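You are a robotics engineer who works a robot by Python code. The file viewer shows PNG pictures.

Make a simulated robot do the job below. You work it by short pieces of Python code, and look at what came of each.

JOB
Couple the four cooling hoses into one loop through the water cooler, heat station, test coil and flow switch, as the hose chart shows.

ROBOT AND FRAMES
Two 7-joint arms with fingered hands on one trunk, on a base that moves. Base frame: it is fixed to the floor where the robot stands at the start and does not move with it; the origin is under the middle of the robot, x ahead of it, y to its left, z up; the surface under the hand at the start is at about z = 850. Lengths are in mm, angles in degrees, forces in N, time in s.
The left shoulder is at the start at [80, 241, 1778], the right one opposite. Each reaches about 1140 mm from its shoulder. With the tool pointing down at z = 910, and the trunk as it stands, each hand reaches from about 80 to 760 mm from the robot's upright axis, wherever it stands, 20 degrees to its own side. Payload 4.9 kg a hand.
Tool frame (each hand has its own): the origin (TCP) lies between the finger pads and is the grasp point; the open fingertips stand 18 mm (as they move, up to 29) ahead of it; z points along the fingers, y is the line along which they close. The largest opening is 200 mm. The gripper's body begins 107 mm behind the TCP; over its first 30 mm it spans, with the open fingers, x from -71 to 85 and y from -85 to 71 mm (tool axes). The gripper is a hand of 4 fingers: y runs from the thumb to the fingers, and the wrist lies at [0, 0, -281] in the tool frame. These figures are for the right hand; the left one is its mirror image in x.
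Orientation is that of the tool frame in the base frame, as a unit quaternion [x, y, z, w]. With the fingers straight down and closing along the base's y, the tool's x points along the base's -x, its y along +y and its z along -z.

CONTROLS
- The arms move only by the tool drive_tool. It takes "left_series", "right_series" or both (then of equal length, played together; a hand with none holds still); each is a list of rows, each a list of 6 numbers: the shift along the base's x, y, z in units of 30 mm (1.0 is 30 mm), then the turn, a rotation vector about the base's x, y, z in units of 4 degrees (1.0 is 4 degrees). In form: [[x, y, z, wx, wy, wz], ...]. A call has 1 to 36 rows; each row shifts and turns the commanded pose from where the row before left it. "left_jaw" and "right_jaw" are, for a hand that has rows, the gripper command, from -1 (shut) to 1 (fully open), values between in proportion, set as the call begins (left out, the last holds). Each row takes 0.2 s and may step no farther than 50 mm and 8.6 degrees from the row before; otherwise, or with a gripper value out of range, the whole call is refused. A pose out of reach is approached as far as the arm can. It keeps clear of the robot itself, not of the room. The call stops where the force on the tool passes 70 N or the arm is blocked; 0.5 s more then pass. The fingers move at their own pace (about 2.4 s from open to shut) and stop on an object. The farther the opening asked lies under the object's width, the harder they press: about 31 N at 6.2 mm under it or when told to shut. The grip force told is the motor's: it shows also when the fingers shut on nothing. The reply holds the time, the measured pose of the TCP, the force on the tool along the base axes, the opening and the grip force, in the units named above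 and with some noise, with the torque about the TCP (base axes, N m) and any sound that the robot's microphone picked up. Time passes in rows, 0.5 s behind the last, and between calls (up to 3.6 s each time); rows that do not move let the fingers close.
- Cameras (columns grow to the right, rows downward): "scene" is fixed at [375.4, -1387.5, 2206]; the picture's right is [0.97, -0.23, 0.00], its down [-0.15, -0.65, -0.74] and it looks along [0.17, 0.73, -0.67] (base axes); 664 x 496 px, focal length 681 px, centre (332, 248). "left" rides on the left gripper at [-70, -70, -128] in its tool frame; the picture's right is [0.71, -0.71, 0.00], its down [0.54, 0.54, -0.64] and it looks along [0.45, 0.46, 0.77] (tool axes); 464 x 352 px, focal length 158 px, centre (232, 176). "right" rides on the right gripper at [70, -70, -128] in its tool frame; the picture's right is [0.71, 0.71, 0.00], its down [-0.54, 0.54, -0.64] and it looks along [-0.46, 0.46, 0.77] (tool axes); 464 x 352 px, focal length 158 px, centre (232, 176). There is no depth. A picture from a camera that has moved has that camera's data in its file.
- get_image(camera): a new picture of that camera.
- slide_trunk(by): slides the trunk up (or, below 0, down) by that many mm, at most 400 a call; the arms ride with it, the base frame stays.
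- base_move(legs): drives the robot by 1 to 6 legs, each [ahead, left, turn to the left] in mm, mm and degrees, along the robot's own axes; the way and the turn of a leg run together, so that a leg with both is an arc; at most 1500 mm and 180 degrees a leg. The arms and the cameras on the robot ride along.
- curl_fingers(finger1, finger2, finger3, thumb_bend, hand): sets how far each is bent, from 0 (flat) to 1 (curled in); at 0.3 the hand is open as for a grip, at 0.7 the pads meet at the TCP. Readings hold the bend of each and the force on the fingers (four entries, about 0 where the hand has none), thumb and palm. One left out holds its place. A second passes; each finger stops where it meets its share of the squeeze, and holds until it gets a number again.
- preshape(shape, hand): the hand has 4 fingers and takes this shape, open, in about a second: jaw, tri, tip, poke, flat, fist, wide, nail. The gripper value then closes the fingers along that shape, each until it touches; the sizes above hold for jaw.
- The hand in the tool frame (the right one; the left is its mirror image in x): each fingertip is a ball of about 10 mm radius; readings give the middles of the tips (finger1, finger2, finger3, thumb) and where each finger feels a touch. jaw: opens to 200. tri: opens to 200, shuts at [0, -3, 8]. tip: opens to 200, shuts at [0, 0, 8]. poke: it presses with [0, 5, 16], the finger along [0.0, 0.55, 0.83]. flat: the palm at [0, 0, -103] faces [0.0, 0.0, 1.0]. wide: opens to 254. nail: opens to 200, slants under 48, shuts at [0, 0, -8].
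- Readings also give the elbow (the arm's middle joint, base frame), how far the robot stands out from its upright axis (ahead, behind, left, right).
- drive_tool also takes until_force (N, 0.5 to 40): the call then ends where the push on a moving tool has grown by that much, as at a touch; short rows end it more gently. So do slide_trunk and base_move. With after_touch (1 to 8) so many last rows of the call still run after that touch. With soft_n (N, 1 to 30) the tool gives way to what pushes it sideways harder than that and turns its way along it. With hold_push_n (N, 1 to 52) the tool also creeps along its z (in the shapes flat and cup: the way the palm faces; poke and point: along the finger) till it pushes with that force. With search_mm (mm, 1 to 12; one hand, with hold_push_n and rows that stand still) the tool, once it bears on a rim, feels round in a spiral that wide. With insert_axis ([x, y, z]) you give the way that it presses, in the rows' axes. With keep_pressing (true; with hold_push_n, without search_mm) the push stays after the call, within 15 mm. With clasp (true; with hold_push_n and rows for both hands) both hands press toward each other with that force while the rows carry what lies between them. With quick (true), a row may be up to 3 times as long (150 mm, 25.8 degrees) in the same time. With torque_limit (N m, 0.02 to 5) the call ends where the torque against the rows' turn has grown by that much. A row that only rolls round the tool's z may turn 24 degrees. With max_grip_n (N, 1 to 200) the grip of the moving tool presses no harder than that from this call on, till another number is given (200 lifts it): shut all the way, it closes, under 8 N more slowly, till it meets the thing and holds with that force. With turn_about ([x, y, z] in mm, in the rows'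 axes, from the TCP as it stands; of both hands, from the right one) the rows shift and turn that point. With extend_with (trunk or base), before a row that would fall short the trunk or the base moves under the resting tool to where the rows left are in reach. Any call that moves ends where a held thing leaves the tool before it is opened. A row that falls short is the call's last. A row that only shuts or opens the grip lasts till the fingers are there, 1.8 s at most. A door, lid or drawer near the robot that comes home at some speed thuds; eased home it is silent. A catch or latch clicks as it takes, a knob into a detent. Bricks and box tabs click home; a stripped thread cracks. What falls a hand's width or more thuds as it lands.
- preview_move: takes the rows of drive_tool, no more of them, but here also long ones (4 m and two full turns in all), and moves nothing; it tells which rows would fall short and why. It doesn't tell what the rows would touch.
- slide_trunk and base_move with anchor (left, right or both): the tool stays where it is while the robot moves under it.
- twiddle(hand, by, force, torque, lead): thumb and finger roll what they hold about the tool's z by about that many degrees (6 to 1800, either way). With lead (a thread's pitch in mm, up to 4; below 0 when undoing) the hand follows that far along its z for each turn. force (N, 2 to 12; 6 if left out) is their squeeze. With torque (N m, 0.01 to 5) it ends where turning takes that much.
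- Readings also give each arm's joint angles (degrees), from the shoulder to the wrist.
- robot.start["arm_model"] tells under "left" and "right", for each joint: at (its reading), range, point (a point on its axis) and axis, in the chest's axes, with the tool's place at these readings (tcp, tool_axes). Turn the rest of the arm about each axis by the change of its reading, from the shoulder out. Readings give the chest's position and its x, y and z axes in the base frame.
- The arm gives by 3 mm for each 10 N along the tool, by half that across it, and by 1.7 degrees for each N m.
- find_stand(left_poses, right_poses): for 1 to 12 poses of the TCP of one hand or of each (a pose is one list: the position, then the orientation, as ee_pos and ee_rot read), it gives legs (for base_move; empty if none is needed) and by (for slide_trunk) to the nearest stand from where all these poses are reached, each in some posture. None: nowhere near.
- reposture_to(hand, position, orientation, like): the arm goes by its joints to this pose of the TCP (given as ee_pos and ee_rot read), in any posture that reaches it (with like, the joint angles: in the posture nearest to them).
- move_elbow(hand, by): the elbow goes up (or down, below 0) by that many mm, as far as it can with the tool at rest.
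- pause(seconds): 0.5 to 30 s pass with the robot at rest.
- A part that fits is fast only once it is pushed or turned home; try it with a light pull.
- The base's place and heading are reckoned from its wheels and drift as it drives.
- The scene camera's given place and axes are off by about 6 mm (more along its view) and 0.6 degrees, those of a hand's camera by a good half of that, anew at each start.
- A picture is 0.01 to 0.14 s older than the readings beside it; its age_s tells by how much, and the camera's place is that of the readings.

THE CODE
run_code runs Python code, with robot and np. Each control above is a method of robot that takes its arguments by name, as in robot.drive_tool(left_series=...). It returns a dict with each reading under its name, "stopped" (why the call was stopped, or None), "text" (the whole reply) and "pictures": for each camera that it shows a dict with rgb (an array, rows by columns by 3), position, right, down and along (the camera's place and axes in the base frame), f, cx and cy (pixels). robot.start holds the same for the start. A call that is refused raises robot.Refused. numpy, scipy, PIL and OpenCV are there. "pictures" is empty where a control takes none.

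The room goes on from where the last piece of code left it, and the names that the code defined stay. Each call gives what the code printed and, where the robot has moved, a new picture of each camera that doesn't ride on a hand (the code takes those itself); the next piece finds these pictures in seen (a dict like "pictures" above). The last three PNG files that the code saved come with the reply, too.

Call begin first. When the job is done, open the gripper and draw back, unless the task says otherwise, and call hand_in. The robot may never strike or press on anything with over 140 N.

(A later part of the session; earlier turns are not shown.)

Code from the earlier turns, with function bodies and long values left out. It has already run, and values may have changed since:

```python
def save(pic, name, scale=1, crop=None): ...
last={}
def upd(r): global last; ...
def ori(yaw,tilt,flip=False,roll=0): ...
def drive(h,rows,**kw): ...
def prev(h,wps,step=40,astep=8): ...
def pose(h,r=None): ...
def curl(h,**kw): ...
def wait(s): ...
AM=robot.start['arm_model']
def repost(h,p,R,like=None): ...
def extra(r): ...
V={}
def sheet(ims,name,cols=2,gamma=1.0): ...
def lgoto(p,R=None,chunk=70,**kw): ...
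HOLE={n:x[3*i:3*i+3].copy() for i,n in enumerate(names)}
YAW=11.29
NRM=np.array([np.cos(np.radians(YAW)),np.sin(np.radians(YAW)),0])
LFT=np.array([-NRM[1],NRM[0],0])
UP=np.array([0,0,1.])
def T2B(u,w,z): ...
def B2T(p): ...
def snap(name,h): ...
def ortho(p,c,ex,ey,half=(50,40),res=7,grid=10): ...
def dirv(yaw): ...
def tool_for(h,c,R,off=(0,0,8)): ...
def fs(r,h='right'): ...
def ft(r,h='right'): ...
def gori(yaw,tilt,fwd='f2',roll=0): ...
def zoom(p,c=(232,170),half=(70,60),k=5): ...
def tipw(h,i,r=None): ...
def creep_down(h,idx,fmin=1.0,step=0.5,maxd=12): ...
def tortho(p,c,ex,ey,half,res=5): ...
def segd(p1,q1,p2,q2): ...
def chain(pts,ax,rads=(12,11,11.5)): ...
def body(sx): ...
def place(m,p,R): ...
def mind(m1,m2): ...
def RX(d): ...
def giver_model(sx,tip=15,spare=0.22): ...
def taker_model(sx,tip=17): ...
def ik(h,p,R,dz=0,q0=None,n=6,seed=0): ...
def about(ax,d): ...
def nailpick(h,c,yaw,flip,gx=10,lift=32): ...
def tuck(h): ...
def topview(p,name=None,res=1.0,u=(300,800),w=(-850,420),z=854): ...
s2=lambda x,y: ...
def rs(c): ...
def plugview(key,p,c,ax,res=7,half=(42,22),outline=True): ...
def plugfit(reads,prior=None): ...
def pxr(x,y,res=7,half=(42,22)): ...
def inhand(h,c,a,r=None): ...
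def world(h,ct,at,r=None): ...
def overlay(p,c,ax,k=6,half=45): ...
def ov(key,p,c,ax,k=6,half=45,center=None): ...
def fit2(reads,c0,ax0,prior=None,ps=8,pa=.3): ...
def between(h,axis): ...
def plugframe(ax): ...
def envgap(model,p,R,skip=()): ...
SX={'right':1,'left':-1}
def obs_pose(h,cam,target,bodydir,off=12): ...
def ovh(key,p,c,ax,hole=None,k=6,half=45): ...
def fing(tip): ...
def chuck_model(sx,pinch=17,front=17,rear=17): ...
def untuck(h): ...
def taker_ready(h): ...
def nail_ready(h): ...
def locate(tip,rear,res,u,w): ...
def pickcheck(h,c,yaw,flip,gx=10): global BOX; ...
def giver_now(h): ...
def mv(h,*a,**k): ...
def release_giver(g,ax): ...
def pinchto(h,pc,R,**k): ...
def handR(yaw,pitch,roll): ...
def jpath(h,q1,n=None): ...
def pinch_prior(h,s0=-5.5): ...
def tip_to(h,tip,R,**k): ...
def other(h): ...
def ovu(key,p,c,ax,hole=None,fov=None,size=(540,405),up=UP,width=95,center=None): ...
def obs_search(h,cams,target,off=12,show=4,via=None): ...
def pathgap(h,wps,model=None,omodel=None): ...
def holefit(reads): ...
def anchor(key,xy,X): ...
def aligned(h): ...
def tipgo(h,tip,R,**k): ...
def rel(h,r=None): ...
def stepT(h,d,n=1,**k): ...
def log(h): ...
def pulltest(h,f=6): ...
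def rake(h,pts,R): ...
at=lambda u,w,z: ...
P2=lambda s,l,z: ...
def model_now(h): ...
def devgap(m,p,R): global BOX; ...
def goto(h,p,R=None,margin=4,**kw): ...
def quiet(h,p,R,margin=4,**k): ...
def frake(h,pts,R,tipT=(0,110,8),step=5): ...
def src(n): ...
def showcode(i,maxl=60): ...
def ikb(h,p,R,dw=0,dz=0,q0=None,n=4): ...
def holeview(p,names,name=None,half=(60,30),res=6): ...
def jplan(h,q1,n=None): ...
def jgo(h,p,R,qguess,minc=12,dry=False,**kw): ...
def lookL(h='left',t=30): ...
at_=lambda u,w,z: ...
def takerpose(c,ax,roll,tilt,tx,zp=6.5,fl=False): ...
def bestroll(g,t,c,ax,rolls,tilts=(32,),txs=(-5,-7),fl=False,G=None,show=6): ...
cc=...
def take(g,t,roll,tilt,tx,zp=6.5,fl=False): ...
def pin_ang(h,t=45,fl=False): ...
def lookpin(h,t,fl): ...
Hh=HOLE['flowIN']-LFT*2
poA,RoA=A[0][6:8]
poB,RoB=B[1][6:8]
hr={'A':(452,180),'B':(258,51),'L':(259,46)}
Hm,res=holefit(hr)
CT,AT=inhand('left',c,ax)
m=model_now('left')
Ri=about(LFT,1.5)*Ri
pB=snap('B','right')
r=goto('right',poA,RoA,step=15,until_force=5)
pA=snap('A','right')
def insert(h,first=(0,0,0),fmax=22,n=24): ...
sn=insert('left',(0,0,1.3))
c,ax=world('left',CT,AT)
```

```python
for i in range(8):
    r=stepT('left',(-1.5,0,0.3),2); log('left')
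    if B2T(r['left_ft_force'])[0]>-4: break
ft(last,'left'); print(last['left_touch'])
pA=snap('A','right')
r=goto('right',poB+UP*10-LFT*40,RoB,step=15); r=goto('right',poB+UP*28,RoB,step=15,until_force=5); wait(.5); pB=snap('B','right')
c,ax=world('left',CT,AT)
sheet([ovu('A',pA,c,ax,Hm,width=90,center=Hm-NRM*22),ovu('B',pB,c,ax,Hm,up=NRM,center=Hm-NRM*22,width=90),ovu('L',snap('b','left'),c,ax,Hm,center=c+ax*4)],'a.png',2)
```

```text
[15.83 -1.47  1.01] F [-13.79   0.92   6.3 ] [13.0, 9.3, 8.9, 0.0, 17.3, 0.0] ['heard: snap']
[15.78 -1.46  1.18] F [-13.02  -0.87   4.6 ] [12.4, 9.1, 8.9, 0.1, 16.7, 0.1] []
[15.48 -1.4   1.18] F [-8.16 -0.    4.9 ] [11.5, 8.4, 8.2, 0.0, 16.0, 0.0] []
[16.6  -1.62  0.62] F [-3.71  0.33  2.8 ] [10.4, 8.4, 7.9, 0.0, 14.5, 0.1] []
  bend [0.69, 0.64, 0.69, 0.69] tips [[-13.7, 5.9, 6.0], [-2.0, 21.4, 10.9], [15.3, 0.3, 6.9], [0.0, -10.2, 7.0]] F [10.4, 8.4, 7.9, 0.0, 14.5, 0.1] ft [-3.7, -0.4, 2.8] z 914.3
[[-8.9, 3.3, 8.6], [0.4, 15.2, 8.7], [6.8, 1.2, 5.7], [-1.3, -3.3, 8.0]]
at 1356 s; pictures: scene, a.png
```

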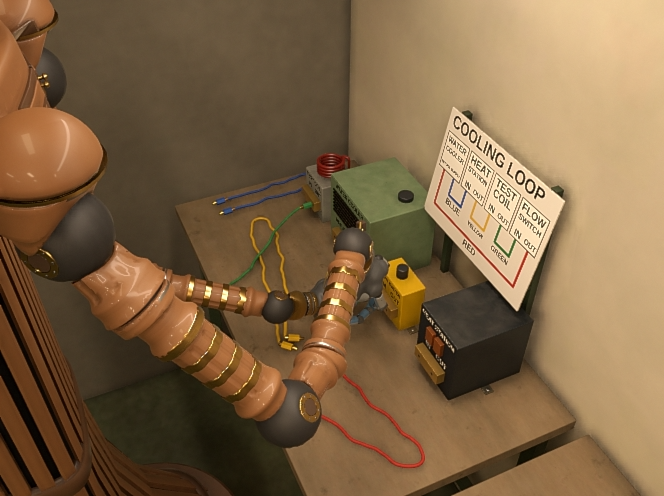

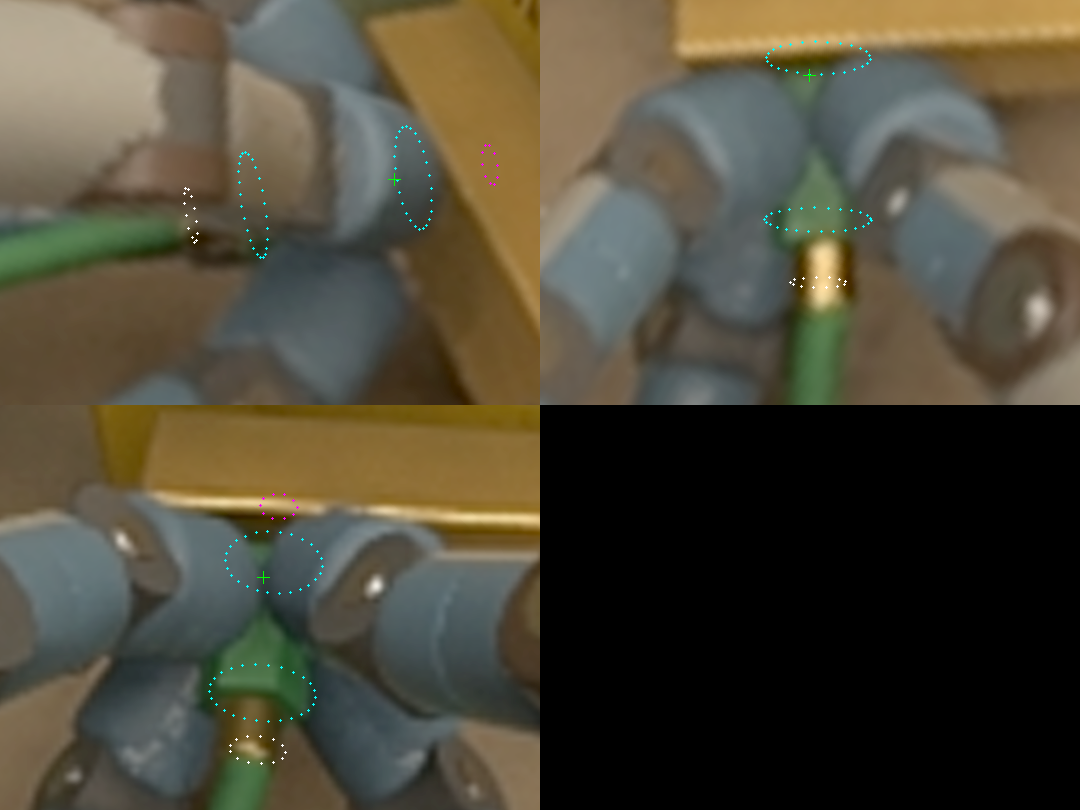

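```python
print(pulltest('left')); ft(last,'left')
c,ax=world('left',CT,AT)
sheet([ovu('B',snap('B','right'),c,ax,Hm,up=NRM,center=Hm-NRM*22,width=90)],'a.png',1)
```

```text
[16.41 -1.45  0.63] F [-1.71 -0.88  1.8 ] [9.8, 7.8, 7.8, 0.1, 14.2, 0.1] []
[16.41 -1.45  0.63] F [-2.43 -0.43  3.1 ] [10.0, 7.7, 7.9, 0.1, 14.8, 0.0] []
[16.24 -1.3   0.59] F [ 1.2  -1.67  1.9 ] [9.5, 7.2, 7.6, 0.0, 14.2, 0.0] []
[15.57 -1.06  1.89] F [ 4.33 -1.27  2.3 ] [8.9, 7.1, 7.4, 0.1, 14.3, 0.0] []
[15.28 -1.    1.89] F [ 7.04 -2.02  2.2 ] [8.3, 6.9, 7.1, 0.0, 13.5, 0.0] []
True
  bend [0.69, 0.65, 0.69, 0.69] tips [[-15.0, 4.6, 5.4], [-2.0, 21.4, 10.9], [14.6, -0.8, 6.6], [0.0, -10.2, 7.0]] F [8.3, 6.9, 7.1, 0.0, 13.5, 0.0] ft [7.3, -0.6, 2.2] z 915.6
at 1359 s; pictures: scene, a.png
```

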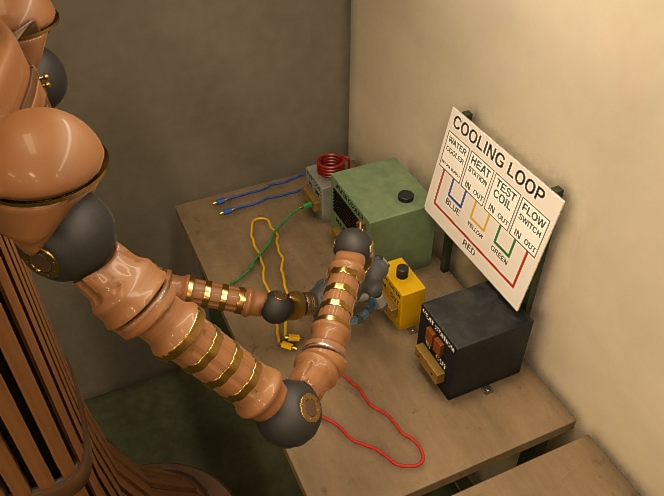

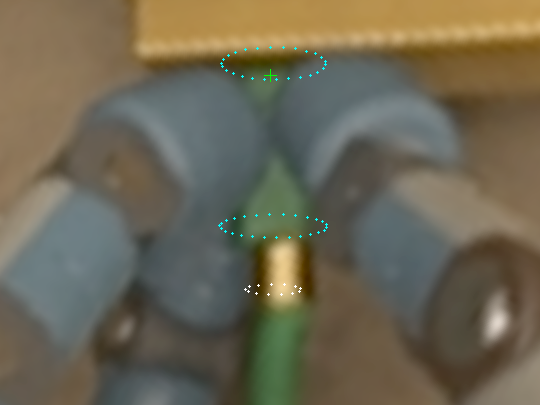

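```python
def letgo(h):
    F=B2T(last[h+'_ft_force'])[0]
    if F>3: stepT(h,(1.5,0,0),2); log(h)
    b=last[h+'_bend']; curl(h,finger1=min(b[0]-.04,.65),finger2=min(b[1]-.04,.65),finger3=min(b[2]-.04,.65),thumb_bend=min(b[3]-.04,.65)); log(h)
    r=stepT(h,(-14,0,1),5,until_force=4); log(h)
    curl(h,finger1=.56,finger2=.56,finger3=.56,thumb_bend=.56); log(h)
    r=stepT(h,(-22,0,2),6,until_force=3); log(h); print(r['stopped'])
    r=stepT(h,(-10,0,55),10,until_force=3); log(h); print(r['stopped'])
goto('right',poB+UP*50-LFT*150,RoB); goto('right',T2B(560,-660,1080),ori(YAW+60,0,True))
letgo('left')
b=snap('b','left'); save(b,'a.png',1.5)
```

```text
[15.27 -0.93  1.91] F [1.78 0.26 3.2 ] [9.3, 7.4, 7.2, 0.0, 13.8, 0.1] []
[12.63 -1.05  0.74] F [-3.45 -0.43  0.8 ] [0.0, 0.0, 0.0, 0.0, 3.1, 0.0] []
[0.18 0.24 1.63] F [-0.2   0.55  0.  ] [0.0, 0.1, 0.1, 0.0, 0.0, 0.0] []
[0.48 0.39 1.86] F [0.31 0.04 0.3 ] [0.0, 0.1, 0.1, 0.0, 0.0, 0.0] []
[-21.16  -0.91   3.83] F [ 0.94  0.12 -0.1 ] [0.0, 0.0, 0.0, 0.1, 0.0, 0.1] []
None
[-31.78  -2.61  58.95] F [-0.12 -0.08  0.3 ] [0.0, 0.0, 0.0, 0.0, 0.1, 0.0] []
None
at 1371 s; pictures: scene, a.png
```

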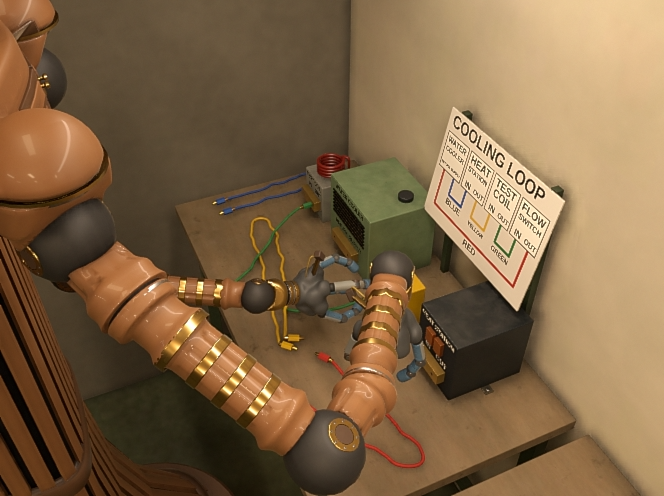

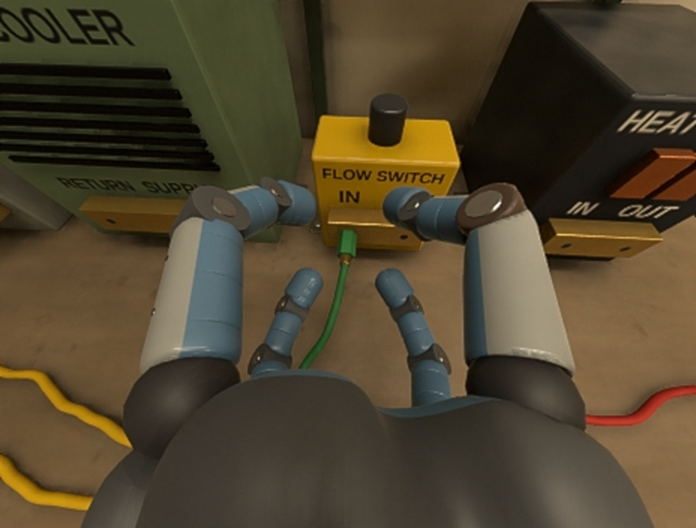

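```python
DONE={'coilOUT':'green','flowIN':'green'}
goto('right',T2B(500,-760,1080),ori(YAW+60,0,True))
r=lgoto(T2B(560,-280,1050),handR(YAW,-25,-100)); print(r['left_joint angles'])
Rp=ori(YAW+120,0,True)
o=ik('left',T2B(540,-300,1030),Rp,q0=[-30,17,10,82,0,-95,10]); print(o[0][:4])
print(prev('left',[(T2B(540,-300,1030),Rp)]))
jgo('left',T2B(540,-300,1030),Rp,[-30,17,10,82,0,-95,10],dry=True)
```

```text
[-20.1, -23.7, -2.1, 116.4, 142.4, 35.5, -38.5]
(0.1, 3.0, array([ -62.,   14.,   56.,  105.,  -13., -112.,   33.]), array([ 143., -273., 1192.]))
left hand would fall short: row 2, 3, 4 (row 2: joint 1, 5 at its end (1 is at the shoulder); short by 7.0 mm and 23.0 degrees; another posture of the arm reaches the last pose; with extend_with the robot looks for a place from which the rows are in reach)
left fingertips at the last pose, as now bent (base frame): [[618.0, -223.0, 1022.0], [621.0, -160.0, 1022.0], [559.0, -156.0, 1022.0], [555.0, -218.0, 1022.0]]
target (0.1, 3.0, array([ -62.,   14.,   56.,  105.,  -13., -112.,   33.]), array([ 143., -273., 1192.]))
gaps (87.3, 8, 1) 180.1 zmin 1031.0
at 1376 s; pictures: scene
```

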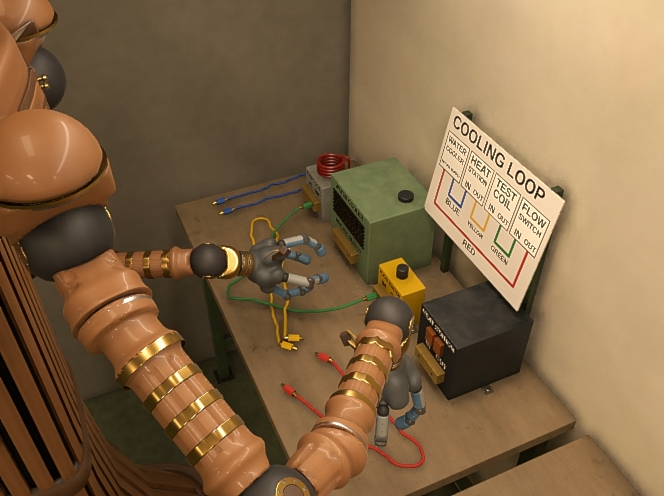

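```python
jgo('left',T2B(545,-340,1010),Rp,[-40,40,75,85,-35,-90,0])
r=goto('left',T2B(545,-340,1010),Rp)
nail_ready('left')
r=goto('left',T2B(510,-400,950),Rp); wait(.5); print(r['left_joint angles'],B2T(r['left_elbow']))
b=snap('t','left'); topview(b,'a.png',2.5,u=(380,700),w=(-620,-220),z=857.4)
topview(snap('s','scene'),'b.png',1.0)
```

```text
target (0.1, 34.0, array([-73.,  63., 110., 100., -59., -77.,  -5.]), array([ 198., -538., 1405.]))
gaps (2.6, 2, 0) 231.2 zmin 1011.0
Traceback (most recent call last):
  File "code158", line 1, in <module>
    jgo('left',T2B(545,-340,1010),Rp,[-40,40,75,85,-35,-90,0])
    ~~~^^^^^^^^^^^^^^^^^^^^^^^^^^^^^^^^^^^^^^^^^^^^^^^^^^^^^^^
  File "code131", line 6, in jgo
    if g[0]<minc or d<minc or o[0]>2: raise RuntimeError('joint path not clear')
                                      ^^^^^^^^^^^^^^^^^^^^^^^^^^^^^^^^^^^^^^^^^^
RuntimeError: joint path not clear
at 1376 s; pictures: none, as the robot has not moved
```

```python
def mirror(q): return np.array(q)*[-1,1,-1,1,-1,1,-1]
print(AM['left']['axis'],AM['right']['axis'])
Rt_=about(LFT,-15)*Rp
jgo('left',T2B(520,-310,1010),Rt_,[-50,10,40,100,-10,-100,30],dry=True)
for dz in (0,60):
    print(dz,ik('left',T2B(535,-407,855),Rp,dz=dz,q0=[-40,20,30,70,-10,-90,20])[0][:4])
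    pp,RR=takerpose(T2B(590,-420,935),dirv(YAW+90),-75,22,-7,fl=True)
    print('  taker',ik('right',pp,RR,dz=dz,q0=[10,-10,10,80,-40,20,-60])[0][:4],ik('right',pp,RR,dz=dz,n=6)[0][:4])
    print('  ins',ik('right',HOLE['flowOUT']-NRM*25,handR(YAW,-12,135),dz=dz,q0=[10,-5,10,70,-56,25,-84])[0][:4])
print(last['right_joint angles'])
```

```text
[[-0.0041, -0.0021, 1.0], [0.7271, -0.6865, 0.0015], [-0.3721, -0.3923, 0.8412], [0.0994, -0.9179, -0.3841], [-0.894, 0.0871, -0.4395], [-0.095, -0.9955, -0.0039], [-0.0072, -0.0033, 1.0]] [[0.0041, 0.0021, -1.0], [0.9363, -0.3512, 0.0031], [0.3328, 0.8844, -0.3273], [-0.3099, -0.2252, -0.9237], [0.6515, -0.7579, -0.0338], [-0.7585, -0.6517, -0.0075], [0.007, 0.0033, -1.0]]
target (0.0, 18.0, array([ 13.,  -3., -31., 114.,  -6., -97.,  46.]), array([  66., -189., 1171.]))
gaps (133.3, 11, 11) 77.0 zmin 1012.0
0 (0.0, 27.0, array([-29.,  11.,   5.,  77.,  -1., -88.,  55.]), array([ 163., -231., 1188.]))
  taker (0.0, 37.0, array([ -46.,  -15.,   16.,   86., -124.,   -8., -135.]), array([   0., -714., 1175.])) (0.0, 52.0, array([-37., -14.,  10.,  86.,  39.,   6.,  60.]), array([  -8., -700., 1174.]))
  ins (0.0, 50.0, array([   2.,   17.,  -63.,   52.,  -81.,  -49., -108.]), array([ 200., -623., 1197.]))
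60 (0.0, 36.0, array([-27.,  13.,   2.,  67.,  -0., -79.,  56.]), array([ 177., -233., 1252.]))
  taker (0.0, 33.0, array([ -72.,  -13.,   34.,   73., -131.,  -18., -121.]), array([  46., -726., 1234.])) (0.0, 55.0, array([-43., -11.,  15.,  73.,  19.,  14.,  81.]), array([  22., -689., 1231.]))
  ins (0.1, 23.0, array([-18.,  27., -62.,  25., -78., -54., -86.]), array([ 243., -553., 1287.]))
[74.6, 66.8, -110.0, 116.0, 60.1, -83.6, 76.4]
at 1376 s; pictures: none, as the robot has not moved
```

```python
jgo('left',T2B(520,-310,1010),Rt_,[-50,10,40,100,-10,-100,30])
r=goto('left',T2B(520,-310,1010),Rt_)
nail_ready('left')
r=goto('left',T2B(510,-395,950),Rp); wait(.5); print(r['left_joint angles'],B2T(r['left_elbow']))
b=snap('t','left'); topview(b,'a.png',2.5,u=(380,700),w=(-620,-220),z=857.4)
topview(snap('s','scene'),'b.png',1.0)
```

```text
target (0.0, 18.0, array([ 13.,  -3., -31., 114.,  -6., -97.,  46.]), array([  66., -189., 1171.]))
gaps (133.3, 11, 11) 77.0 zmin 1012.0
[-28.2, -2.9, 8.4, 114.2, -4.8, -96.9, 48.5] [ 525.11 -312.35 1009.6 ]
  bend [0.0, 0.7, 0.0, 0.59] f2 [1.0, 24.9, -8.5] th [-0.1, -24.8, -8.7] F [0.0, 0.0, 0.1, 0.0, 0.0, 0.0] w 30.3 ft [-0.5, 0.7, 0.9] z 1009.5
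[-30.9, 6.9, 5.1, 96.1, -1.0, -103.0, 56.1] [ 136.53 -212.54 1179.1 ]
at 1396 s; pictures: scene, a.png, b.png
```

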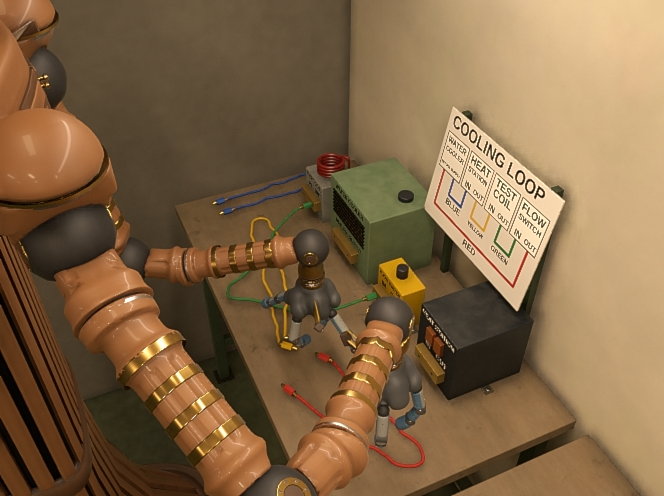

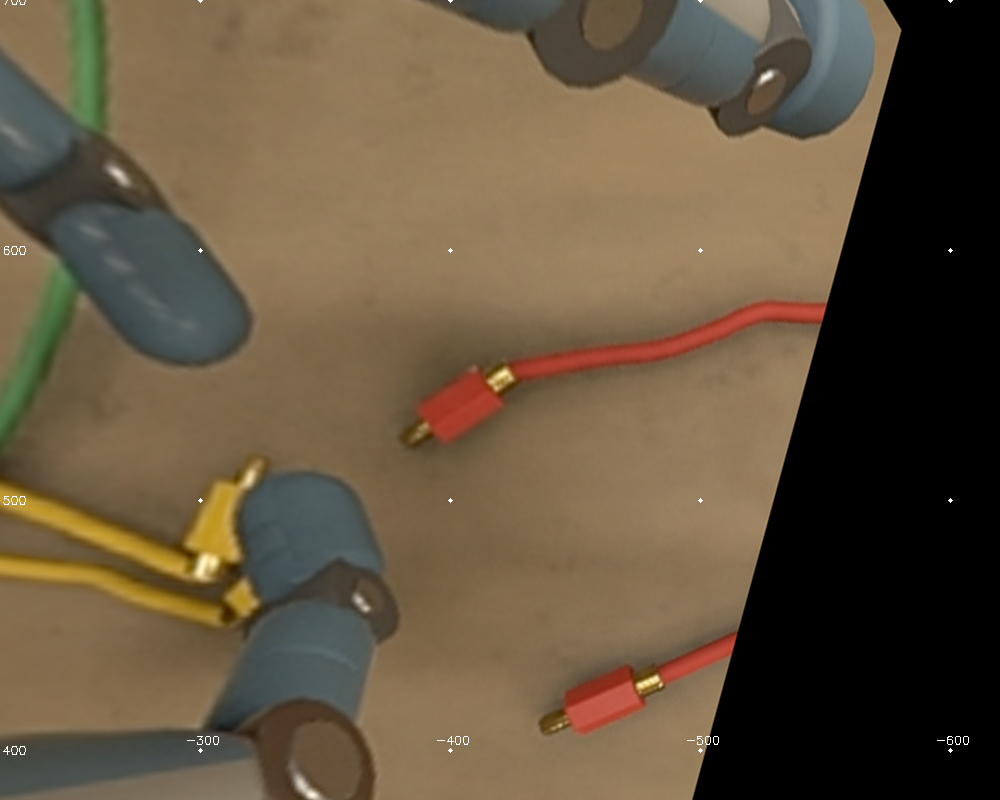

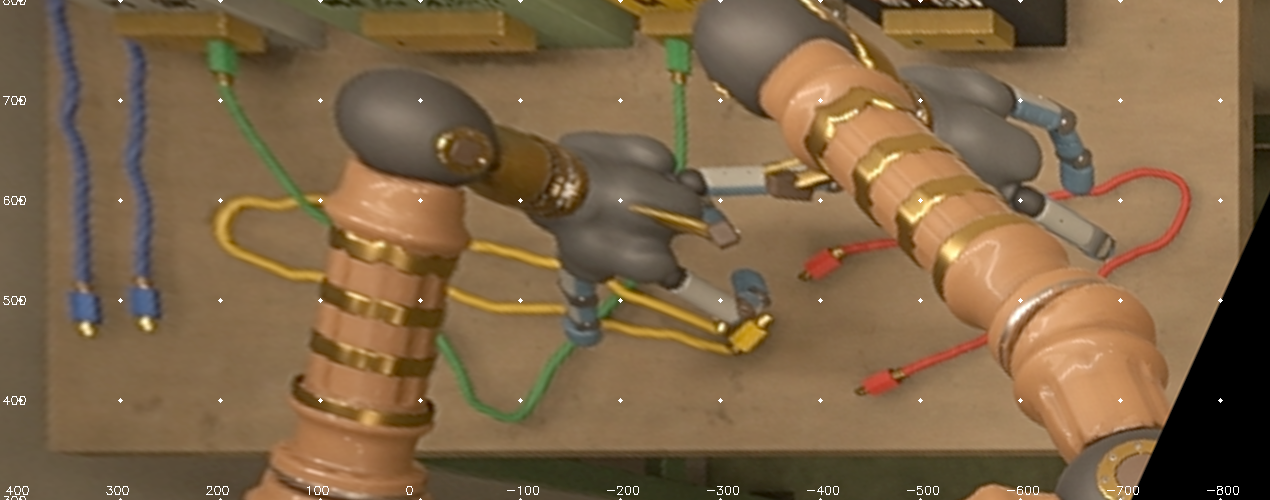

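```python
c,yaw=locate((404,440),(511,370),2.5,(380,700),(-620,-220))
def taker_fl(h):
    drive(h,[[0]*6]*2,max_grip_n=200); curl(h,finger2=0.53,thumb_bend=0.42,finger1=0.6,finger3=0.6); wait(1.5); curl(h,finger1=0.635,finger3=0.635); ft(wait(1.5),h)
taker_fl('right')
ST=T2B(590,-420,935); PY=YAW+100
pp,RR=takerpose(ST,dirv(PY),-75,22,-7,fl=True)
pw=pp-RR.apply([0,0,150])-LFT*90+UP*20; print(B2T(pw))
jgo('right',pw,RR,[-37,-25,10,100,39,15,60],dry=True)
print(prev('right',[(pw,RR)]))
```

```text
plug [ 538.96 -404.46  857.4 ] yaw 134.5 len 51.1
  bend [0.63, 0.53, 0.63, 0.42] tips [[27.3, 0.2, 7.9], [0.2, 51.3, 7.6], [-26.8, -0.1, 7.6], [0.2, -80.3, 8.3]] F [0.0, 0.1, 0.0, 0.0, 0.0, 0.0] ft [0.3, 0.5, -0.3] z 1080.1
[ 463.37 -598.97  992.56]
target (0.0, 21.0, array([-62., -45.,  27., 104.,  14.,  12., 102.]), array([ -77., -917., 1275.]))
gaps (71.3, 3, 11) -30.2 zmin 980.0
right hand would fall short: row 3 (row 3: joint 1, 3 at its end (1 is at the shoulder); short by 34.0 mm and 15.0 degrees; another posture of the arm reaches the last pose; with extend_with the robot looks for a place from which the rows are in reach)
right fingertips at the last pose, as now bent (base frame): [[583.0, -488.0, 1016.0], [612.0, -529.0, 985.0], [571.0, -493.0, 964.0], [523.0, -432.0, 998.0]]
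at 1401 s; pictures: scene
```

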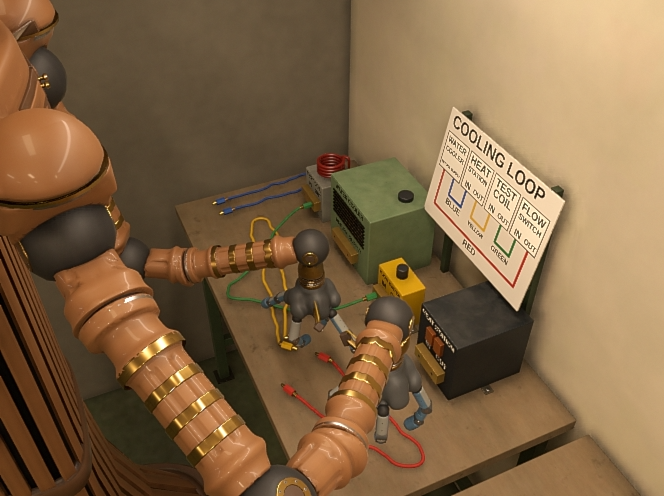

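```python
lgoto(T2B(520,-170,1000),about(LFT,-10)*Rp)
pw=pp-RR.apply([0,0,110])-LFT*130+UP*20; print(B2T(pw))
o=ik('right',pw,RR,q0=[-37,-25,10,100,39,15,60])[0]
ps=jplan('right',o[2]); print([np.round(B2T(a)) for a,A in ps[::5]])
jgo('right',pw,RR,[-37,-25,10,100,39,15,60],dry=True)
```

```text
goto err [-1.72 -2.59  0.3 ] 0.5 ["left joints allow a turn about the tool's z of: [200.0, -140.0]", 'stops so far: 2, the hardest at 89 N']
[ 496.04 -617.99  982.96]
[array([ 495., -764., 1080.]), array([ 643., -486., 1186.]), array([ 677., -291., 1305.]), array([ 668., -201., 1344.]), array([ 632., -188., 1267.]), array([ 562., -248., 1119.]), array([ 490., -394.,  992.]), array([ 486., -583.,  973.])]
target (0.0, 22.0, array([-67., -44.,  33., 100.,  11.,  13., 108.]), array([ -47., -923., 1271.]))
gaps (57.9, 3, 11) -26.0 zmin 965.0
at 1405 s; pictures: scene
```

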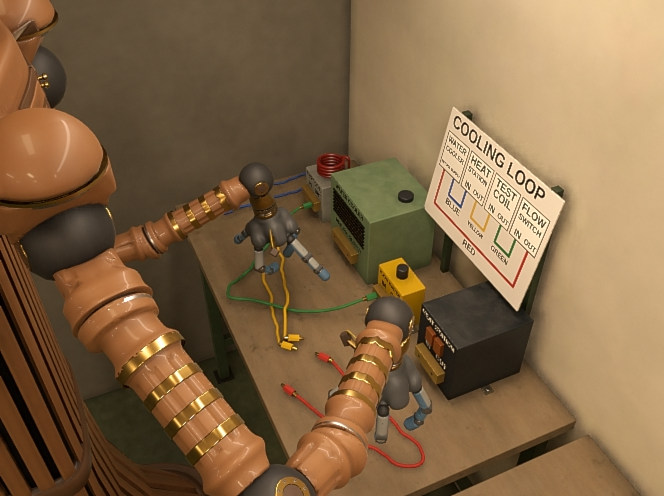

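```python
p,Rr=pose('right'); R_=about(LFT,-35)*Rr
print(prev('right',[(T2B(540,-720,1050),R_)]))
r=goto('right',T2B(540,-720,1050),R_); print(r['right_joint angles'],B2T(r['right_elbow']))
r=upd(robot.move_elbow(hand='right',by=-300)); print(r['stopped'],r['right_joint angles'],B2T(r['right_elbow']),extra(r))
o=ik('right',pw,RR,q0=[-20,-25,0,100,39,15,60])[0]
ps=jplan('right',o[2]); print([np.round(B2T(a)) for a,A in ps[::4]])
jgo('right',pw,RR,[-20,-25,0,100,39,15,60],dry=True); print(prev('right',[(pw,RR)]))
```

```text
every row is in reach
right fingertips at the last pose, as now bent (base frame): [[681.0, -574.0, 1053.0], [716.0, -617.0, 1072.0], [668.0, -624.0, 1038.0], [611.0, -571.0, 1006.0]]
[89.4, 55.9, -126.3, 124.9, 13.0, -63.5, 86.5] [   83.99 -1003.87  1349.1 ]
None [106.4, 38.4, -124.7, 124.8, 13.0, -68.6, 61.9] [   6.18 -906.35 1252.8 ] ['right hand out of reach, approached as far as the arm can: row 1', 'stops so far: 2, the hardest at 89 N']
[array([ 534., -722., 1055.]), array([ 642., -625., 1142.]), array([ 701., -525., 1221.]), array([ 721., -440., 1275.]), array([ 714., -373., 1292.]), array([ 687., -326., 1268.]), array([ 641., -301., 1209.]), array([ 580., -305., 1129.]), array([ 515., -346., 1046.]), array([ 467., -423.,  982.]), array([ 456., -524.,  956.]), array([ 496., -620.,  982.])]
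target (0.0, 22.0, array([-67., -44.,  33.,  99.,  11.,  14., 109.]), array([ -47., -921., 1272.]))
gaps (49.2, 3, 11) -21.2 zmin 956.0
right hand would fall short: row 3 (row 3: joint 1 at its end (1 is at the shoulder); short by 27.0 mm and 13.0 degrees; another posture of the arm reaches the last pose; with extend_with the robot looks for a place from which the rows are in reach)
right fingertips at the last pose, as now bent (base frame): [[620.0, -501.0, 1007.0], [649.0, -542.0, 976.0], [607.0, -506.0, 955.0], [559.0, -445.0, 989.0]]
at 1408 s; pictures: scene
```

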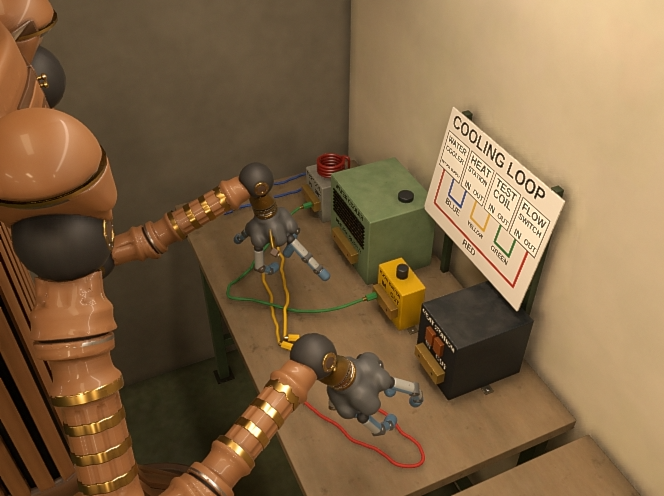

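```python
R_=handR(YAW+5,-35,90)
print(prev('right',[(T2B(640,-560,1060),R_)]))
r=goto('right',T2B(640,-560,1060),R_); print(r['right_joint angles'],B2T(r['right_elbow']))
r=upd(robot.move_elbow(hand='right',by=-200)); print(r['stopped'],r['right_joint angles'],B2T(r['right_elbow']),extra(r))
print(ik('right',*pose('right'),q0=[-20,-5,0,100,20,-20,60])[0][:4])
print(prev('right',[(pw,RR)]))
```

```text
every row is in reach
right fingertips at the last pose, as now bent (base frame): [[759.0, -417.0, 1077.0], [759.0, -473.0, 1055.0], [729.0, -426.0, 1033.0], [721.0, -345.0, 1055.0]]
[90.0, 27.5, -124.6, 114.1, -13.3, -53.7, 135.0] [  82.93 -832.95 1209.5 ]
None [99.9, 21.9, -128.5, 114.0, -11.9, -51.8, 125.6] [  55.78 -794.29 1195.1 ] ['right hand out of reach, approached as far as the arm can: row 1', 'stops so far: 2, the hardest at 89 N']
(0.0, 34.0, array([ 20., -12., -26., 113.,  -4., -48.,  88.]), array([   0., -614., 1172.]))
right hand would fall short: row 2 (row 2: joint 1, 3, 7 at its end (1 is at the shoulder); short by 54.0 mm and 10.0 degrees; another posture of the arm reaches the last pose; with extend_with the robot looks for a place from which the rows are in reach)
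right fingertips at the last pose, as now bent (base frame): [[620.0, -501.0, 1008.0], [649.0, -543.0, 977.0], [607.0, -506.0, 956.0], [560.0, -445.0, 990.0]]
at 1411 s; pictures: scene
```

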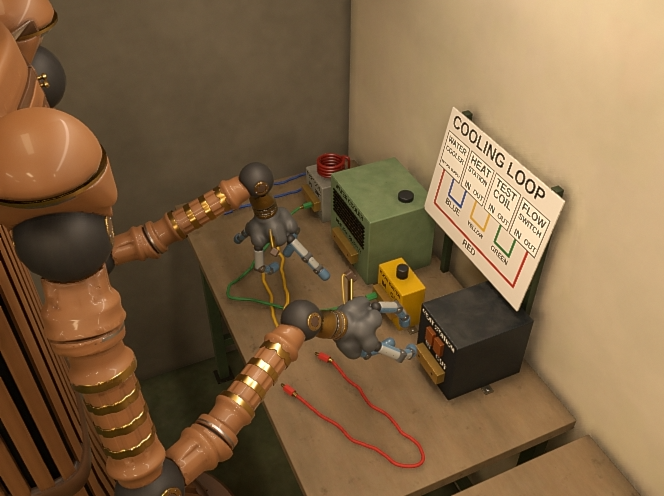

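```python
def rechk(h,p,R,qg):
    o=ik(h,p,R,q0=qg)[0]; ps=jplan(h,o[2]); m=model_now(h); oh=other(h); M=place(model_now(oh),*pose(oh))
    g=min(envgap(m,a,A) for a,A in ps); d=min(mind(M,place(m,a,A))[0] for a,A in ps[::2])
    print(o[:4],g,d,[np.round(B2T(a)).tolist() for a,A in ps[::max(1,len(ps)//5)]]); return o[2],g[0],d
r=goto('right',T2B(570,-620,1080),R_); print(r['right_joint angles'])
q_,g,d=rechk('right',T2B(570,-620,1080),R_,[0,-20,0,120,-4,-48,88])
if g>50 and d>60:
    repost('right',T2B(570,-620,1080),R_,q_)
    print(prev('right',[(pw,RR)])); jgo('right',pw,RR,[-20,-25,0,100,39,15,60],dry=True)
```

```text
[96.4, 42.6, -135.0, 124.6, -14.6, -53.6, 146.6]
(0.0, 23.0, array([ 18., -21., -15., 124.,   6., -49.,  75.]), array([ -68., -599., 1186.])) (133.4, 8, 2) 219.3 [[565.0, -622.0, 1083.0], [675.0, -547.0, 1226.0], [719.0, -516.0, 1317.0], [723.0, -524.0, 1320.0], [685.0, -554.0, 1237.0], [594.0, -608.0, 1107.0]]
Traceback (most recent call last):
  File "code165", line 8, in <module>
    repost('right',T2B(570,-620,1080),R_,q_)
    ~~~~~~^^^^^^^^^^^^^^^^^^^^^^^^^^^^^^^^^^
  File "code9", line 5, in repost
    r=upd(robot.reposture_to(**kw)); print(r['stopped'],r[h+'_ee_pos'],r[h+'_joint angles'],r[h+'_elbow']); return r
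          ~~~~~~~~~~~~~~~~~~^^^^^^
Refused: it found no way there; nothing moved
at 1413 s; pictures: scene
```

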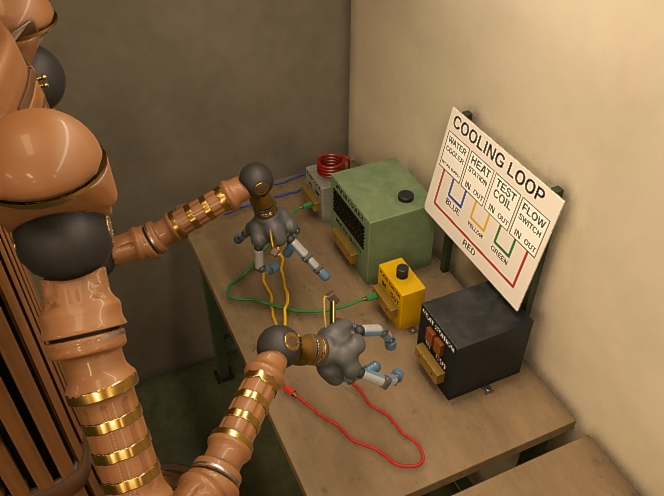

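```python
R2_=handR(YAW+5,-65,60)
print(prev('right',[(T2B(670,-590,1130),R2_)]))
r=goto('right',T2B(670,-590,1130),R2_); print(r['right_joint angles'],B2T(r['right_elbow']))
for i in range(2):
    r=upd(robot.move_elbow(hand='right',by=-250)); print(r['stopped'],r['right_joint angles'],B2T(r['right_elbow']),extra(r))
print(prev('right',[(T2B(600,-600,1030),handR(YAW+5,-35,90)),(pw,RR)]))
```

```text
every row is in reach
right fingertips at the last pose, as now bent (base frame): [[793.0, -428.0, 1132.0], [812.0, -484.0, 1133.0], [760.0, -466.0, 1112.0], [722.0, -391.0, 1104.0]]
[53.9, 60.1, -100.1, 111.9, 38.0, -78.1, 116.0] [ 303.25 -936.9  1389.  ]
None [27.5, 14.8, -38.9, 111.9, 6.3, -98.1, 69.2] [ 188.12 -693.24 1192.  ] ['right hand out of reach, approached as far as the arm can: row 1', 'stops so far: 2, the hardest at 89 N']
None [27.5, 14.8, -39.0, 111.9, 6.2, -98.0, 69.3] [ 188.12 -693.24 1192.  ] ['right hand out of reach, approached as far as the arm can: row 1', 'stops so far: 2, the hardest at 89 N']
every row is in reach
right fingertips at the last pose, as now bent (base frame): [[621.0, -502.0, 1007.0], [650.0, -543.0, 976.0], [608.0, -507.0, 955.0], [560.0, -446.0, 989.0]]
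at 1419 s; pictures: scene
```

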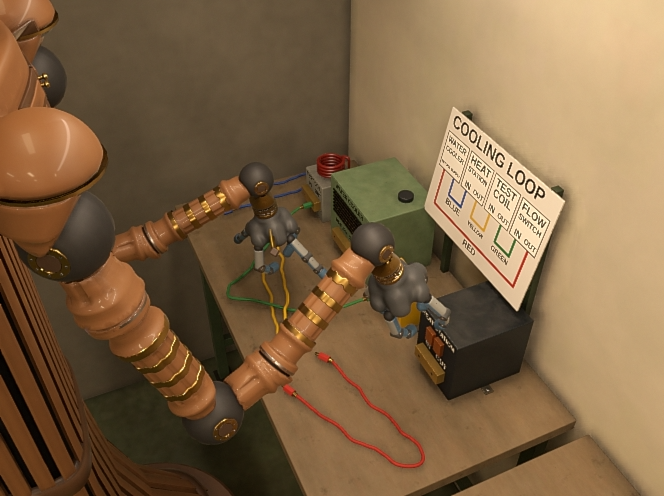

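```python
r=goto('right',T2B(600,-600,1040),handR(YAW+5,-35,90)); print(r['right_joint angles'],B2T(r['right_elbow']))
r=goto('right',pw,RR); print(r['right_joint angles'],B2T(r['right_elbow']))
print(prev('right',[(pp-RR.apply([0,0,62]),RR),(pp,RR)]))
R3=handR(YAW+75,-5,90); print(prev('right',[(pp,RR),(T2B(590,-420,955),R3)]))
print(ik('right',pp,RR,q0=r['right_joint angles'])[0][:4],ik('right',T2B(590,-420,955),R3,q0=r['right_joint angles'])[0][:4])
```

```text
[16.0, -18.2, -15.8, 116.1, 3.8, -43.8, 79.6] [ -45.5 -604.9 1184. ]
[-10.1, -26.8, 19.4, 99.5, 95.8, -41.6, -2.9] [-113.78 -687.43 1202.7 ]
every row is in reach
right fingertips at the last pose, as now bent (base frame): [[672.0, -300.0, 961.0], [701.0, -341.0, 929.0], [659.0, -305.0, 908.0], [611.0, -243.0, 942.0]]
every row is in reach
right fingertips at the last pose, as now bent (base frame): [[662.0, -286.0, 981.0], [715.0, -292.0, 954.0], [662.0, -291.0, 927.0], [582.0, -283.0, 954.0]]
(0.0, 50.0, array([ 33., -16., -31.,  84.,  86., -32.,  -9.]), array([ -19., -581., 1179.])) (0.0, 41.0, array([ 29.,  11., -33.,  57.,  98., -74., -24.]), array([ 158., -687., 1186.]))
at 1424 s; pictures: scene
```

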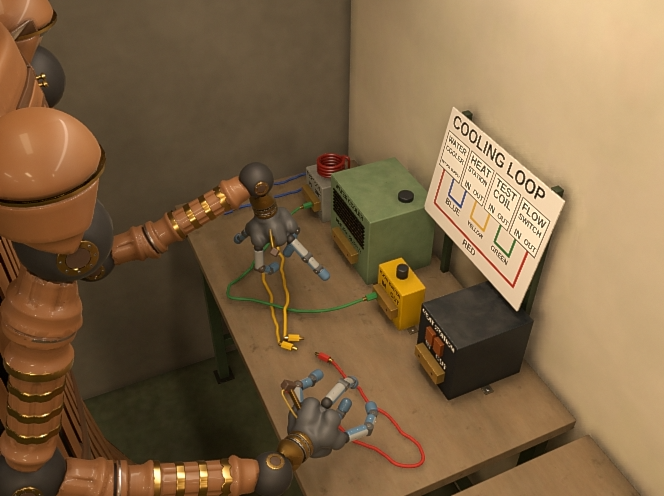

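```python
yp=YAW+133; Rp=ori(yp,0,True); cp=c+6*dirv(yaw)
M=place(model_now('right'),*pose('right'))
print(pathgap('left',[(cp+UP*80-NRM*25,Rp),(cp+UP*30,Rp),(cp,Rp)],model_now('left'),M))
r=lgoto(cp+UP*80-NRM*25+LFT*5,Rp); wait(.5)
b=snap('t','left'); topview(b,'a.png',4,u=(470,600),w=(-490,-320),z=857.4)
```

```text
((4.9, 8, 11), 57.5)
at 1429 s; pictures: scene, a.png
```

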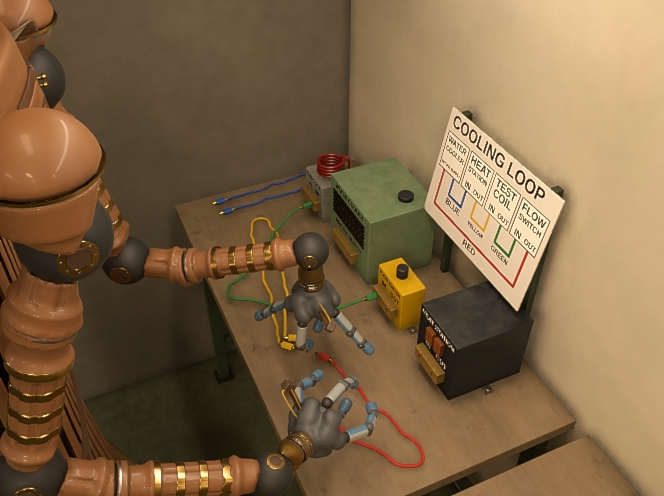

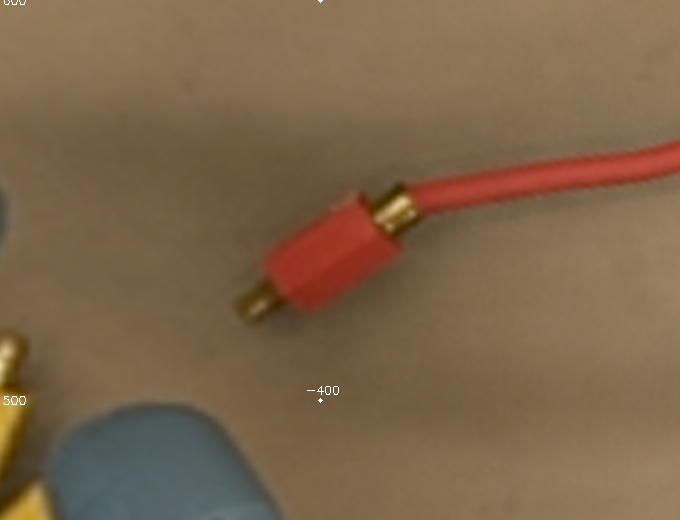

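```python
def pick(h,c,yaw,yp,flip,gx=6):
    global cc,ax
    cp=c+gx*dirv(yaw)
    if pickcheck(h,cp,yp,flip,0)<=5: return False
    mv(h,cp+[0,0,55],ori(yp,0,flip))
    ok=nailpick(h,cp,yp,flip,gx=0); print(ok)
    if ok:
        r=drive(h,[[0]*6]*3,max_grip_n=9); ft(r,h); print(r[h+'_touch'])
    sg=1 if flip else -1
    cc,ax=world(h,[-gx*sg,0,-2],[sg,0,0]); k='R' if h=='right' else 'L'
    sheet([ov(k,snap('g',h),cc,ax),zoom(V['g'],(232,150),(135,101),2)],'a.png',2)
    return ok
c,yaw=locate((241,313),(414,198),4,(470,600),(-490,-320))
ok=pick('left',c,yaw,YAW+132,True)
```

```text
plug [ 537.09 -403.33  857.4 ] yaw 134.9 len 51.9
gap (91.8, 11, 6) (0.0, 26.0, array([-31.,  11.,   8.,  78.,  -1., -89.,  66.]), array([ 159., -229., 1188.]))
touch [603.1, -287.8, 851.4] [ 601.43 -286.13  857.4 ] [0.1, 0.1, 0.0, 0.0, 0.3, 0.0]
  bend [0.11, 0.73, 0.1, 0.61] tips [[-136.4, -0.2, -5.6], [0.0, 17.1, -9.0], [137.9, -0.1, -5.7], [-0.4, -18.3, -8.3]] F [3.2, 2.9, 3.2, 0.0, 2.9, 0.0] ft [-0.1, 0.8, 6.3] z 853.1
  bend [0.21, 0.73, 0.18, 0.61] tips [[-123.5, -0.3, 2.7], [0.0, 17.1, -9.0], [127.6, -0.6, 0.8], [-0.4, -18.3, -8.3]] F [0.1, 2.9, 0.1, 0.1, 2.9, 0.0] ft [0.4, -0.5, 0.0] z 882.4
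17.9 5.1
True
  bend [0.26, 0.73, 0.23, 0.62] tips [[-115.9, 0.3, 6.5], [1.0, 16.3, -9.0], [121.2, 0.0, 4.3], [0.4, -17.0, -7.9]] F [0.0, 6.5, 0.0, 0.0, 6.4, 0.1] ft [0.5, 0.4, -0.3] z 882.2
[None, [3.1, 9.5, -8.1], None, [-0.8, -10.0, -5.6]]
at 1441 s; pictures: scene, a.png
```

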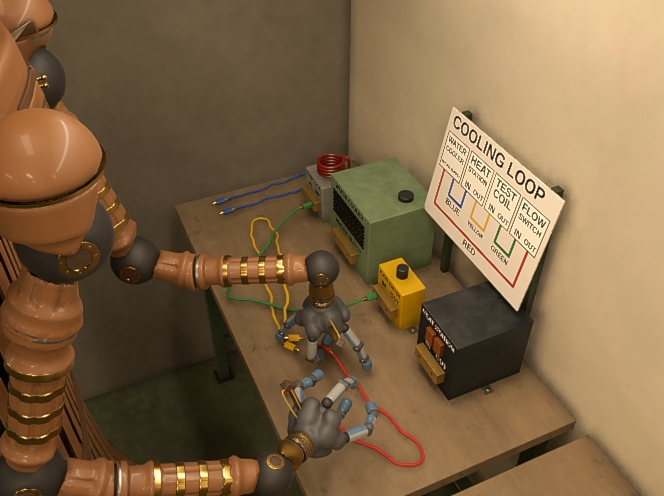

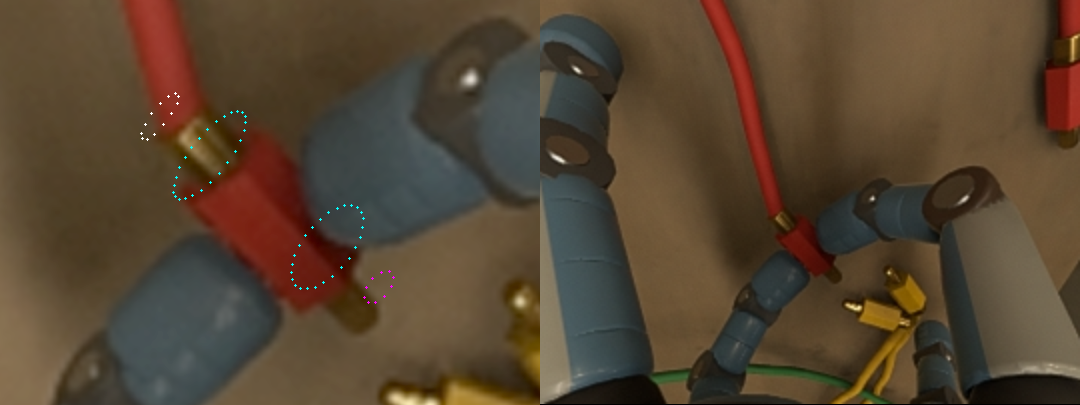

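```python
c,ax=fit2({'L':[(28,365,322),(-14,220,168),(-24.5,183,128)]},cc,ax,between('left',1)); CT,AT=inhand('left',c,ax); print(CT,AT)
def present(g,t,ST,PY,flip,side,lean=12,roll=75,tilt=22):
    """side=+1: taker on the plug's right, -1: on its left"""
    global c,ax
    Rg=about(dirv(PY),-lean*side)*ori(PY,0,flip); pg=ST-Rg.apply(CT)
    gp=pathgap(g,[(pg,Rg)],model_now(g),place(model_now(t),*pose(t))); pv=prev(g,[(pg,Rg)]); print(gp,pv[:120])
    if gp[1]<10 or not pv.startswith('every'): return False
    r=goto(g,pg,Rg,step=10,astep=3,fine=True); ft(r,g); print(r.get(g+'_touch'),r[g+'_joint angles'])
    pp,RR=takerpose(ST,dirv(PY),roll*side,tilt,-7,fl=True); w2=(pp-RR.apply([0,0,62]),RR)
    gp=pathgap(t,[w2],chuck_model(SX[t],27,52,79),giver_now(g)); print(gp)
    if gp[1]<6: return False
    r=mv(t,*w2,step=15,fine=True); print(r[t+'_joint angles']); ft(wait(.5),g)
    look2(g,t); return True
def look2(g,t):
    global c,ax
    c,ax=world(g,CT,AT)
    sheet([ov('G',snap('g',g),c,ax),ov('T',snap('t',t),c,ax,k=9,half=30),zoom(V['g'],(232,150),(135,101),2),zoom(V['t'],(232,150),(135,101),2)],'a.png',2)
ST=T2B(585,-400,935); PY=YAW+102
print(present('left','right',ST,PY,True,-1))
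```

```text
fit [ 606.01 -292.4   891.86] [-0.68  0.73 -0.03] res [-0.1 -0.1 -0.1  1.   0.1 -0.9 -0.1 -0.1  1.   0.6 -0.1  0.3]
[-6.05 -1.31 -9.65] [0.98 0.17 0.03]
((18.7, 5, 11), 60.9) every row is in reach
left fingertips at the last pose, as now bent (base frame): [[694.0, -380.0, 919.0], [665.0, -265.
  bend [0.26, 0.73, 0.26, 0.62] tips [[-115.9, 0.3, 6.5], [-0.2, 16.1, -9.8], [115.6, -0.2, 7.6], [-0.1, -16.1, -8.8]] F [0.0, 5.9, 0.1, 0.0, 5.5, 0.0] ft [0.1, -0.2, 0.6] z 925.8
[None, [0.6, 8.6, -8.2], None, [0.5, -9.8, -7.7]] [-23.4, 22.4, 5.6, 70.7, 4.1, -103.3, 31.7]
((40.7, 3, 11), 13.1)
[-11.6, -20.7, 0.3, 93.0, 96.2, -23.8, -7.1]
  bend [0.26, 0.73, 0.26, 0.62] tips [[-115.9, 0.3, 6.5], [-0.2, 16.1, -9.8], [115.6, -0.2, 7.6], [-0.8, -16.7, -7.6]] F [0.0, 6.4, 0.0, 0.1, 6.3, 0.0] ft [0.0, -1.2, 0.2] z 925.1
True
at 1449 s; pictures: scene, a.png
```

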